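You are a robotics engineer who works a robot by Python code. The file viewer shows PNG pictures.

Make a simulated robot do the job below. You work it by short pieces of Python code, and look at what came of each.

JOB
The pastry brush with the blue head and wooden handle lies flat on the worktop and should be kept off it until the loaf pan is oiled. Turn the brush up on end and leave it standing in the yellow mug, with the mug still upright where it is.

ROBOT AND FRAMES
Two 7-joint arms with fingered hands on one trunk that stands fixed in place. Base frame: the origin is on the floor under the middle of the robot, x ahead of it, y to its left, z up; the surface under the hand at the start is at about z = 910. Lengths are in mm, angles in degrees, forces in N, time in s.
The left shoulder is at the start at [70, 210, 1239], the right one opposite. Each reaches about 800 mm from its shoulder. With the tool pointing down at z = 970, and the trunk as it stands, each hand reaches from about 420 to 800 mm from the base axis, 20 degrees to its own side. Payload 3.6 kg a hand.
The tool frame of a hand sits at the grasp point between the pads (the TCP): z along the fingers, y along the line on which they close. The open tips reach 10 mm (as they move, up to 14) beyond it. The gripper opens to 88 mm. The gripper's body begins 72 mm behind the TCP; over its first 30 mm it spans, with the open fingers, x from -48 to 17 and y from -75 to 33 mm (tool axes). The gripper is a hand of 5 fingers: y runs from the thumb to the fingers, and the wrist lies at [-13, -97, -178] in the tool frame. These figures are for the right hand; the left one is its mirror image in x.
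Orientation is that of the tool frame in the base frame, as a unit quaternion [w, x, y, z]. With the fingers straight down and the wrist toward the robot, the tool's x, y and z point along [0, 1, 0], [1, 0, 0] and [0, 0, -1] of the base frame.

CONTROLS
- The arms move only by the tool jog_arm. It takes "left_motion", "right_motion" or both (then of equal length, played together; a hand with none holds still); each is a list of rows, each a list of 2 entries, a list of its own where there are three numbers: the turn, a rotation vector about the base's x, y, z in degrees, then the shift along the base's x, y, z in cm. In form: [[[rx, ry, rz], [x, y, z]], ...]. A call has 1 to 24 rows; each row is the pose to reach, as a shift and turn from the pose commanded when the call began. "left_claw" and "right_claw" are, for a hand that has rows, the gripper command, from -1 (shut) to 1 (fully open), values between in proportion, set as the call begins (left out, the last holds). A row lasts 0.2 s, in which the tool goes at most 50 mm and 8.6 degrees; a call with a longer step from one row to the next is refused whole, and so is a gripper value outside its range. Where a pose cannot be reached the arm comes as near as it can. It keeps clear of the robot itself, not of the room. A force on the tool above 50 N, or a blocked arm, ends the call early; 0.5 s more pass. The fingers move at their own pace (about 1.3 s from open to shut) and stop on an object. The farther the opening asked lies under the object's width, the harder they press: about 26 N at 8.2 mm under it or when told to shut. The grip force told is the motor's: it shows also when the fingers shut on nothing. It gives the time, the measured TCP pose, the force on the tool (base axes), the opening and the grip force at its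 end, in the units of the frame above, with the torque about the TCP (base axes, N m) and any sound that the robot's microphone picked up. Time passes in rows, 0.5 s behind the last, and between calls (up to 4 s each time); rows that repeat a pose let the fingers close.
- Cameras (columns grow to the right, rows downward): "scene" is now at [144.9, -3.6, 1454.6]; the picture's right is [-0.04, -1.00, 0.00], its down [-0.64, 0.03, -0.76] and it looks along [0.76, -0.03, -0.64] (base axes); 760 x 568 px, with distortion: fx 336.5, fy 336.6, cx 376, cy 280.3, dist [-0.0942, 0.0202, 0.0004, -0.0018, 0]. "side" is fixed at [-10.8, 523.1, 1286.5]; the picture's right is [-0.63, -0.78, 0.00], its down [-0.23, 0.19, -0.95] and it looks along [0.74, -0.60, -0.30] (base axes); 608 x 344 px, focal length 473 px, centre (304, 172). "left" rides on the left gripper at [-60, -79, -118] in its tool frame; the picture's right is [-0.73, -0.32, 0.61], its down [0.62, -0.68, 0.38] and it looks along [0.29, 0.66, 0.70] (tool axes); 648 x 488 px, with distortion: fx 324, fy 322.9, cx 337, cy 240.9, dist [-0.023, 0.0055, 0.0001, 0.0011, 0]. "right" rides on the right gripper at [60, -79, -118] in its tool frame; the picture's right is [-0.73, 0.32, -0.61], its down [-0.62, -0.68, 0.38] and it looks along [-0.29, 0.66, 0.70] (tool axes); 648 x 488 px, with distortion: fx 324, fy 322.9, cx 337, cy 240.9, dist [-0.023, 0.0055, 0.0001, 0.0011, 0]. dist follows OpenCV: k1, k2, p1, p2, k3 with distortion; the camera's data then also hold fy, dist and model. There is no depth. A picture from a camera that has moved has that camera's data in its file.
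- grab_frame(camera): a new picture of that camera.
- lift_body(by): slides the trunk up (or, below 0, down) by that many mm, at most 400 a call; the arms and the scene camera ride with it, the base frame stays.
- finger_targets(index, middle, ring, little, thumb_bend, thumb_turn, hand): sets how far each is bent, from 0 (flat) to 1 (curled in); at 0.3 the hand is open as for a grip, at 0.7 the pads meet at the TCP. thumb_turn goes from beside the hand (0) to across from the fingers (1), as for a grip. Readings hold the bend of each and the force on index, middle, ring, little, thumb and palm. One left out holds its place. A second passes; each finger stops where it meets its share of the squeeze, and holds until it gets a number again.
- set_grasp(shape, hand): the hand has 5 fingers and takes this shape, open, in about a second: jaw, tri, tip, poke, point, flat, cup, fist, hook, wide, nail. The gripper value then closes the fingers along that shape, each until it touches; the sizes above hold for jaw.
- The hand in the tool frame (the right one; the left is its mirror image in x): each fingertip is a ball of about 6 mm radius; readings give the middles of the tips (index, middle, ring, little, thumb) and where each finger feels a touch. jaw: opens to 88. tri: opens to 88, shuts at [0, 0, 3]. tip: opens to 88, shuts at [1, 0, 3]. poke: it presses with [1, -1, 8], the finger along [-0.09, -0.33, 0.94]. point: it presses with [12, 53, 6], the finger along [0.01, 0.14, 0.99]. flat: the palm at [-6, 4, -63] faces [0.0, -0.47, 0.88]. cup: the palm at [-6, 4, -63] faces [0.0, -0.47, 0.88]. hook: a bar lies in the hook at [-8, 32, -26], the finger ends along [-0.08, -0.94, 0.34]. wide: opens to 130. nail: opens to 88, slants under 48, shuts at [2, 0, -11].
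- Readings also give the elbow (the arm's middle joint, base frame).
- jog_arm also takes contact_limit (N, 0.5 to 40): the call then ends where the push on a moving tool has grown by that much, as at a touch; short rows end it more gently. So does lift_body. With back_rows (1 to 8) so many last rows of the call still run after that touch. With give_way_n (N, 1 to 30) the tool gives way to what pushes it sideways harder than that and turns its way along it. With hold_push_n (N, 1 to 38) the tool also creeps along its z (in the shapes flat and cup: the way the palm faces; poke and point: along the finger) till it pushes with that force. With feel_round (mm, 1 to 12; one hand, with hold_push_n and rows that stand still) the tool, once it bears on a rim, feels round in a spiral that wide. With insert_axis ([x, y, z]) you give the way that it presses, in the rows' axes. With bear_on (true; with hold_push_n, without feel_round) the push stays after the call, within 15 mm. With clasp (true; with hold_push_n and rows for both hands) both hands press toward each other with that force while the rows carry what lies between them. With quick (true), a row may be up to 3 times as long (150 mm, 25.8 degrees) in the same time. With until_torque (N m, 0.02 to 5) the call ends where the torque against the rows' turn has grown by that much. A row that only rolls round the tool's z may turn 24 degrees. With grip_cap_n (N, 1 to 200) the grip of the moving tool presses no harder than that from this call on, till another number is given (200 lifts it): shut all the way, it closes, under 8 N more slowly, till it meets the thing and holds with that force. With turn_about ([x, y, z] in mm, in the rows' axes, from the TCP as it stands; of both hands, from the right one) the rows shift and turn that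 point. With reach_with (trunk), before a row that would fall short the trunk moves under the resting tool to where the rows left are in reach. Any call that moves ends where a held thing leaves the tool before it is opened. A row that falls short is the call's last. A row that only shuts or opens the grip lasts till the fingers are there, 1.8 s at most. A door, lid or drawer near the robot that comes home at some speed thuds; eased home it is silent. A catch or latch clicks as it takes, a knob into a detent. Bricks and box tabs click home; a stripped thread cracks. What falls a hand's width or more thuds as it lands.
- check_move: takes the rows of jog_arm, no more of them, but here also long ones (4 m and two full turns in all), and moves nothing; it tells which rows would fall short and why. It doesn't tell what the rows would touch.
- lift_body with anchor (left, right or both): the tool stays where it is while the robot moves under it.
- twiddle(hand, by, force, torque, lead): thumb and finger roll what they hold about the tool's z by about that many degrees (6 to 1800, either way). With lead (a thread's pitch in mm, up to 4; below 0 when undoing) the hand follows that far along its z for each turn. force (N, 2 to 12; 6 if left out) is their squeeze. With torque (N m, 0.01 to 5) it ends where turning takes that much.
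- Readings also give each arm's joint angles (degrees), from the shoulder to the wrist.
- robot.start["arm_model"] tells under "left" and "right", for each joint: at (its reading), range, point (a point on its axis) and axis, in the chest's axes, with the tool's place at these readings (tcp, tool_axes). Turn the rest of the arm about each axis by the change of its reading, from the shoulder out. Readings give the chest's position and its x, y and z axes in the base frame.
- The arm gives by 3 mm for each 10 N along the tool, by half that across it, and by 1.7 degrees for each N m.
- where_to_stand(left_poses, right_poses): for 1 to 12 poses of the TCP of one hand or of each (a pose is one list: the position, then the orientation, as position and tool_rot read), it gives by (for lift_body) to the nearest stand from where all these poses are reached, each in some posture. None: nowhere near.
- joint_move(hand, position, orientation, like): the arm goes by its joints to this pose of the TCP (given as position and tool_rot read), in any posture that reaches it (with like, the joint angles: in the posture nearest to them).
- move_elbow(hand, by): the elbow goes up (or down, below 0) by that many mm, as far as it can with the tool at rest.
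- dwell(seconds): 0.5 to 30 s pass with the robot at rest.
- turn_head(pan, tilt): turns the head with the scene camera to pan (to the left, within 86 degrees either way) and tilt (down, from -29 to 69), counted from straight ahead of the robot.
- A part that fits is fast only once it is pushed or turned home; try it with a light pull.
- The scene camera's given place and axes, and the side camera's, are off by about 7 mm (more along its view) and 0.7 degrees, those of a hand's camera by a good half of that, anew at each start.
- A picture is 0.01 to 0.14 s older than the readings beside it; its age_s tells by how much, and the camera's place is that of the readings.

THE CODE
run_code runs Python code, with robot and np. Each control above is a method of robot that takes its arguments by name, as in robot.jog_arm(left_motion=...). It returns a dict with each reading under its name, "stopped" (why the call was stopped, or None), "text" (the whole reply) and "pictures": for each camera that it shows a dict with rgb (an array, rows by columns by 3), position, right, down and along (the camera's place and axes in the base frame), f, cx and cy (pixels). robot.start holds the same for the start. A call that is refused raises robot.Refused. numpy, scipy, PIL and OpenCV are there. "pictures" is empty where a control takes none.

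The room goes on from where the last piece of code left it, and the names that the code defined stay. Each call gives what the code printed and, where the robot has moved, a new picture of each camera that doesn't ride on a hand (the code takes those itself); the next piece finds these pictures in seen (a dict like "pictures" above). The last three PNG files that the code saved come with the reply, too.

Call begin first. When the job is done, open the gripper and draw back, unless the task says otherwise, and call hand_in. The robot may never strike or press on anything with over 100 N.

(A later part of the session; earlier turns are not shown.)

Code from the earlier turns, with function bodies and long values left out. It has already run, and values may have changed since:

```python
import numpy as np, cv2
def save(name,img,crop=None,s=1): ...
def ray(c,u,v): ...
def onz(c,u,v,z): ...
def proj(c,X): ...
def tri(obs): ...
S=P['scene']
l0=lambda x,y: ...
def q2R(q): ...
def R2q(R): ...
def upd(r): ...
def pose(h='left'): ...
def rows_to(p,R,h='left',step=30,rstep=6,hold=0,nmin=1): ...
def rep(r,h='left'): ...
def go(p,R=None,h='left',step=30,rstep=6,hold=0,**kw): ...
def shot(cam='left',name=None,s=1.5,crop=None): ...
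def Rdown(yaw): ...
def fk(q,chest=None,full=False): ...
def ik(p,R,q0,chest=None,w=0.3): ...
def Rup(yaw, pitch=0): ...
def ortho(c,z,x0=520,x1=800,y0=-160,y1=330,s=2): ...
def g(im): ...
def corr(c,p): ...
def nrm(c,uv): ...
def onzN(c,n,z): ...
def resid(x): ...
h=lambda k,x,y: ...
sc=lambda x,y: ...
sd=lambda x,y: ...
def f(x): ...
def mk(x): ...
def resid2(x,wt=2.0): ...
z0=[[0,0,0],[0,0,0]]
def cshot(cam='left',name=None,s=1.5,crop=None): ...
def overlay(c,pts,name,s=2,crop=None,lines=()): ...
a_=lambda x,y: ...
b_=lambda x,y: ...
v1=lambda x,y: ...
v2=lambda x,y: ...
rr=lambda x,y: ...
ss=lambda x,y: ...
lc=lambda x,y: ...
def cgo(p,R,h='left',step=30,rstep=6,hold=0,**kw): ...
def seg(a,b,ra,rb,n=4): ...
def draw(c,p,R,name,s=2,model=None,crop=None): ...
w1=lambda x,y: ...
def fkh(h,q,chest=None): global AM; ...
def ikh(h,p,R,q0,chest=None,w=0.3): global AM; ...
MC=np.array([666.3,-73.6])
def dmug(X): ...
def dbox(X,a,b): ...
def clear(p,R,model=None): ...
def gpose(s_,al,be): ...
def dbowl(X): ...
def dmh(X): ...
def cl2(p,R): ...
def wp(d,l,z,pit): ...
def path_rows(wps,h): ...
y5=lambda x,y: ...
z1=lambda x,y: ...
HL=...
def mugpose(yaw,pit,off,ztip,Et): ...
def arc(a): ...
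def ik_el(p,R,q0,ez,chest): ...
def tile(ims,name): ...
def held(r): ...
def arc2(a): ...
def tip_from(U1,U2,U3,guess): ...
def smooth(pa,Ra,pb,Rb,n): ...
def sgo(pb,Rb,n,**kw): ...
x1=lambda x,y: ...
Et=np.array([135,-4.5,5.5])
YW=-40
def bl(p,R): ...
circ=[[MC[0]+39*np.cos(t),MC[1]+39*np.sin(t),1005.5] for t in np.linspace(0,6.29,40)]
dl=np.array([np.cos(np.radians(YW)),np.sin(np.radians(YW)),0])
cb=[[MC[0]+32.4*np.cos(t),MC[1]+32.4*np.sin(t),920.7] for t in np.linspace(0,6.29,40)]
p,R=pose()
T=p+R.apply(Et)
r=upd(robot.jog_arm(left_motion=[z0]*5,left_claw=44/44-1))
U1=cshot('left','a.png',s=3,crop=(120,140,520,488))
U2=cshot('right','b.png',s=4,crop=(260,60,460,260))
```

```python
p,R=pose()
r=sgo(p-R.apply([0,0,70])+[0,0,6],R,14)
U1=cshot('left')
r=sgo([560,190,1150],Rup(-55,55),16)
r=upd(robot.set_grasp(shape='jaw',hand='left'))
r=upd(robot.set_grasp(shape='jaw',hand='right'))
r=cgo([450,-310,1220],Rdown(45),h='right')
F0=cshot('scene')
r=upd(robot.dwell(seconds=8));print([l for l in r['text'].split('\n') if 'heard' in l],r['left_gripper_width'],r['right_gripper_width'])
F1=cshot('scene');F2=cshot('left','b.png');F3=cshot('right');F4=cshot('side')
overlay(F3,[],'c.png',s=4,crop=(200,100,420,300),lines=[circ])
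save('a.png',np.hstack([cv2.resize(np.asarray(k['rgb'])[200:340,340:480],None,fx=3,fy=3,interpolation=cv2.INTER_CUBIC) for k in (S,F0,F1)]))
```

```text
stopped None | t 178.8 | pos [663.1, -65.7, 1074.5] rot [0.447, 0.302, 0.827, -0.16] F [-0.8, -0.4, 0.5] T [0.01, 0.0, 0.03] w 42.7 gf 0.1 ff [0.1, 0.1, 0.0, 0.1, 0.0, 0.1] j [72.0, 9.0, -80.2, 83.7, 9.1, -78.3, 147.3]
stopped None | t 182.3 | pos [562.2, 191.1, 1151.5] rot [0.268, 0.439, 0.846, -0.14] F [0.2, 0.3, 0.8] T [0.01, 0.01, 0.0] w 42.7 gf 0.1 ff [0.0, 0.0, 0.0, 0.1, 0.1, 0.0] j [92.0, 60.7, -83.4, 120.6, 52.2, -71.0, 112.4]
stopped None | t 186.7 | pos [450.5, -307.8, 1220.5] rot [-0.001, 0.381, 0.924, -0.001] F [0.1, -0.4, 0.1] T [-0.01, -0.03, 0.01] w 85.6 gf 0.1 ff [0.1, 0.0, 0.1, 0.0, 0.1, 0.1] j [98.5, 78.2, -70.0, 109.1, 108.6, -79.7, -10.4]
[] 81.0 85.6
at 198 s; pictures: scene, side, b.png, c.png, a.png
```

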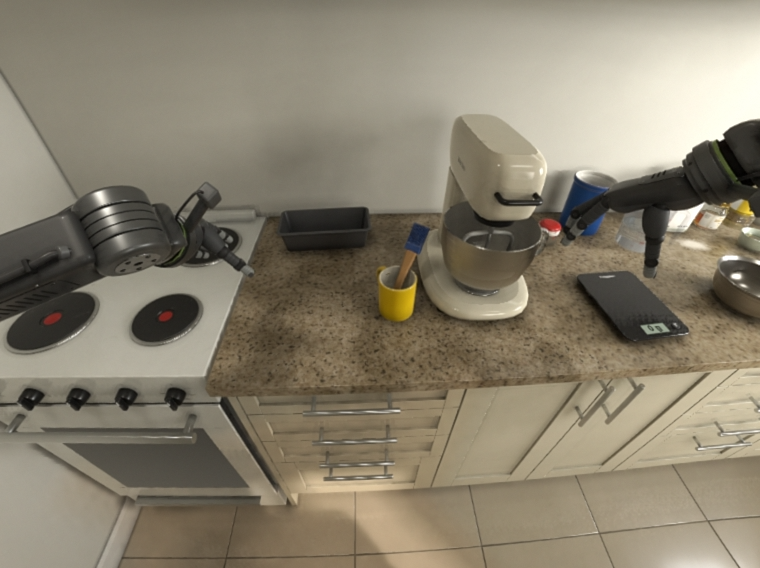

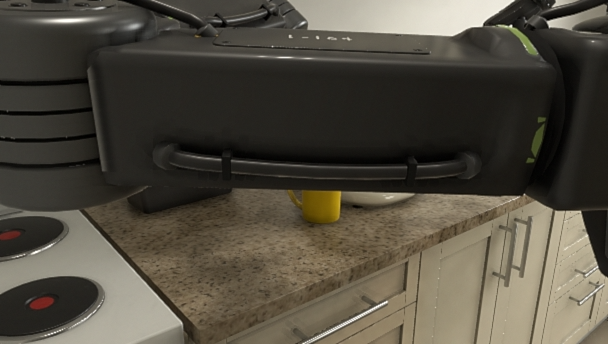

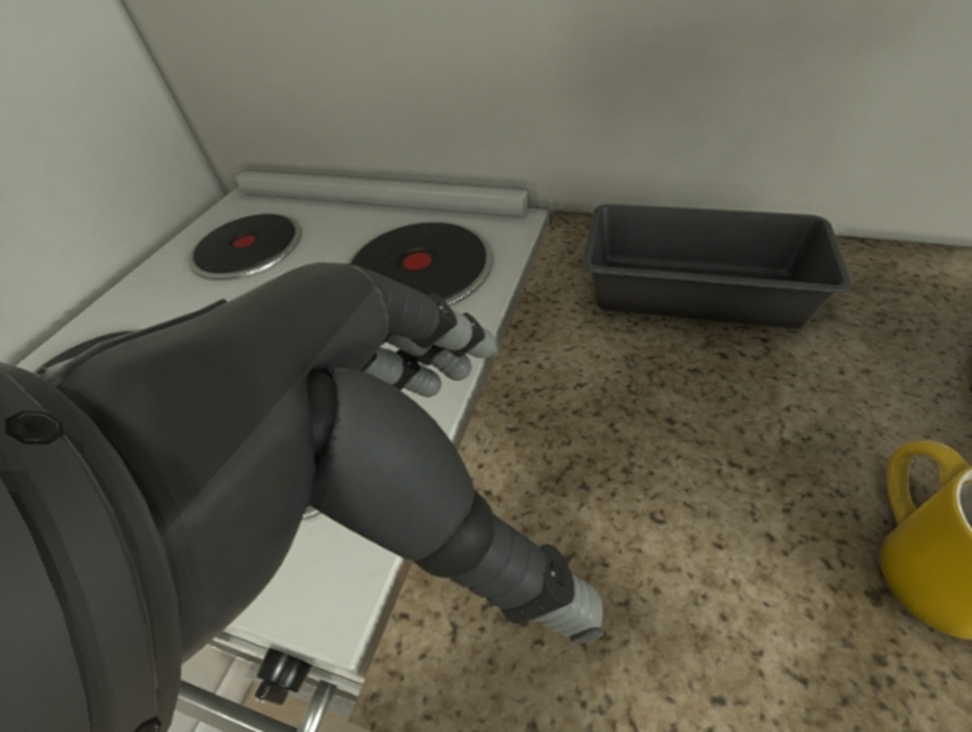

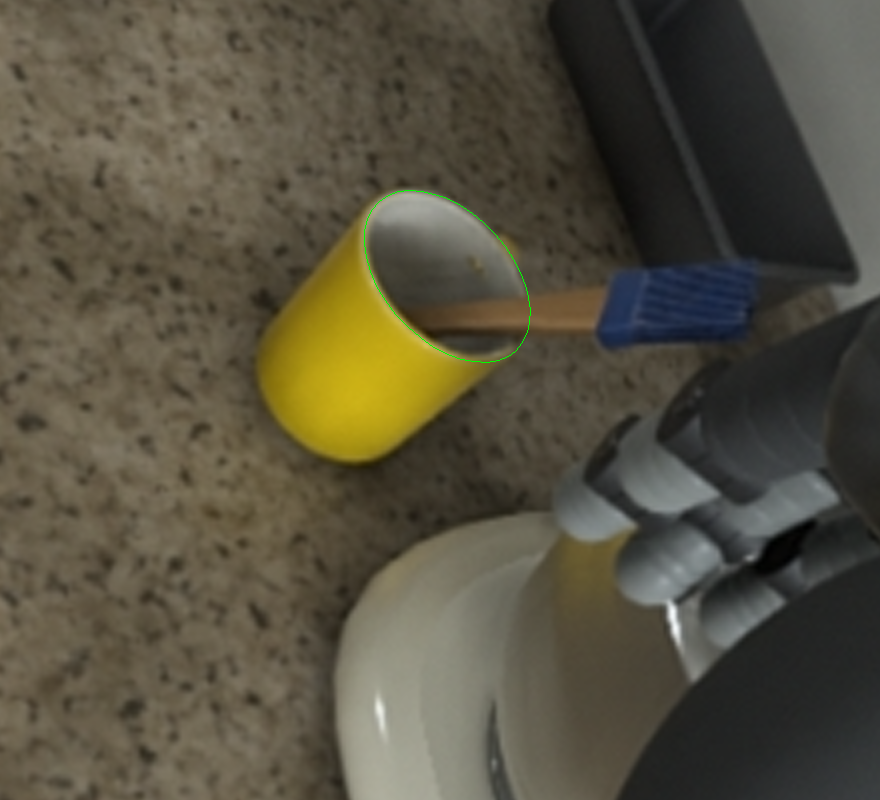

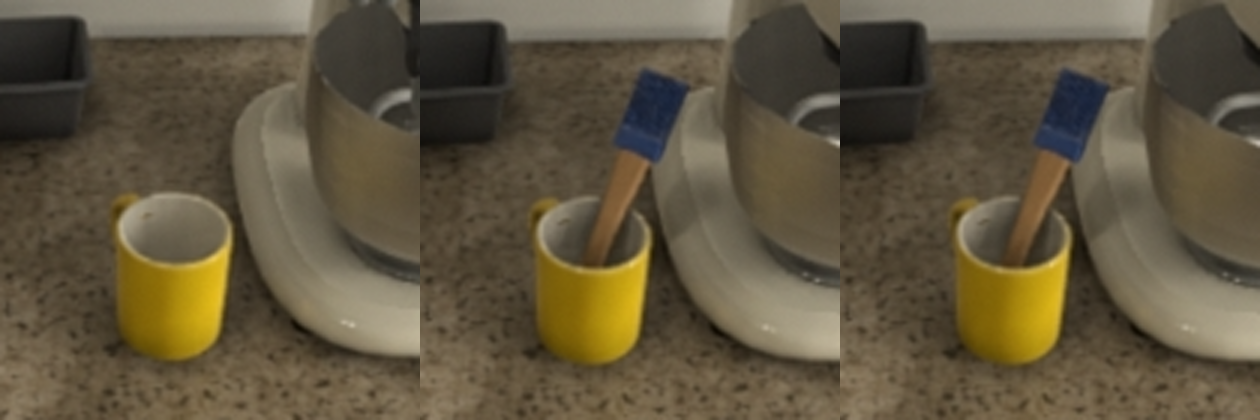

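```python
f3=lambda x,y:(F3,200+(x+.5)/4-.5,100+(y+.5)/4-.5);f1=lambda x,y:(F1,340+(x-840+.5)/3-.5,200+(y+.5)/3-.5)
A0,e0=tri([h('L3',721,237),h('R0',301,297),h('L2',678,161)]);A1,e1=tri([f3(478,265),f1(984,222),x1(315,520)])
for A,e in ((A0,e0),(A1,e1)): print(A,e,np.degrees(np.arctan2(A[1]-MC[1],A[0]-MC[0])))
Tp,e=tri([f3(752,298),f1(1086,76)]);Nk,e2=tri([f3(603,312),f1(1053,153)]);d=(Tp-Nk)/np.linalg.norm(Tp-Nk)
print(Tp,e,Nk,e2,np.degrees(np.arccos(d[2])),Nk-d*149,dbowl(Tp[None]))
```

```text
[698.  -57.1 989. ] [0.7, 0.5, 0.2] 27.518419665178772
[696.  -56.4 991.9] [0.2, 0.9, 0.8] 30.053041921559178
[ 733.8 -126.5 1088.2] [0.7, 0.7] [ 711.1 -104.3 1038.2] [2.1, 2.1] 32.34195964968186 [654.1 -48.6 912.3] [44.8]
at 198 s; pictures: none, as the robot has not moved
```

Request:
hand_in()

```text
Handed in.
```

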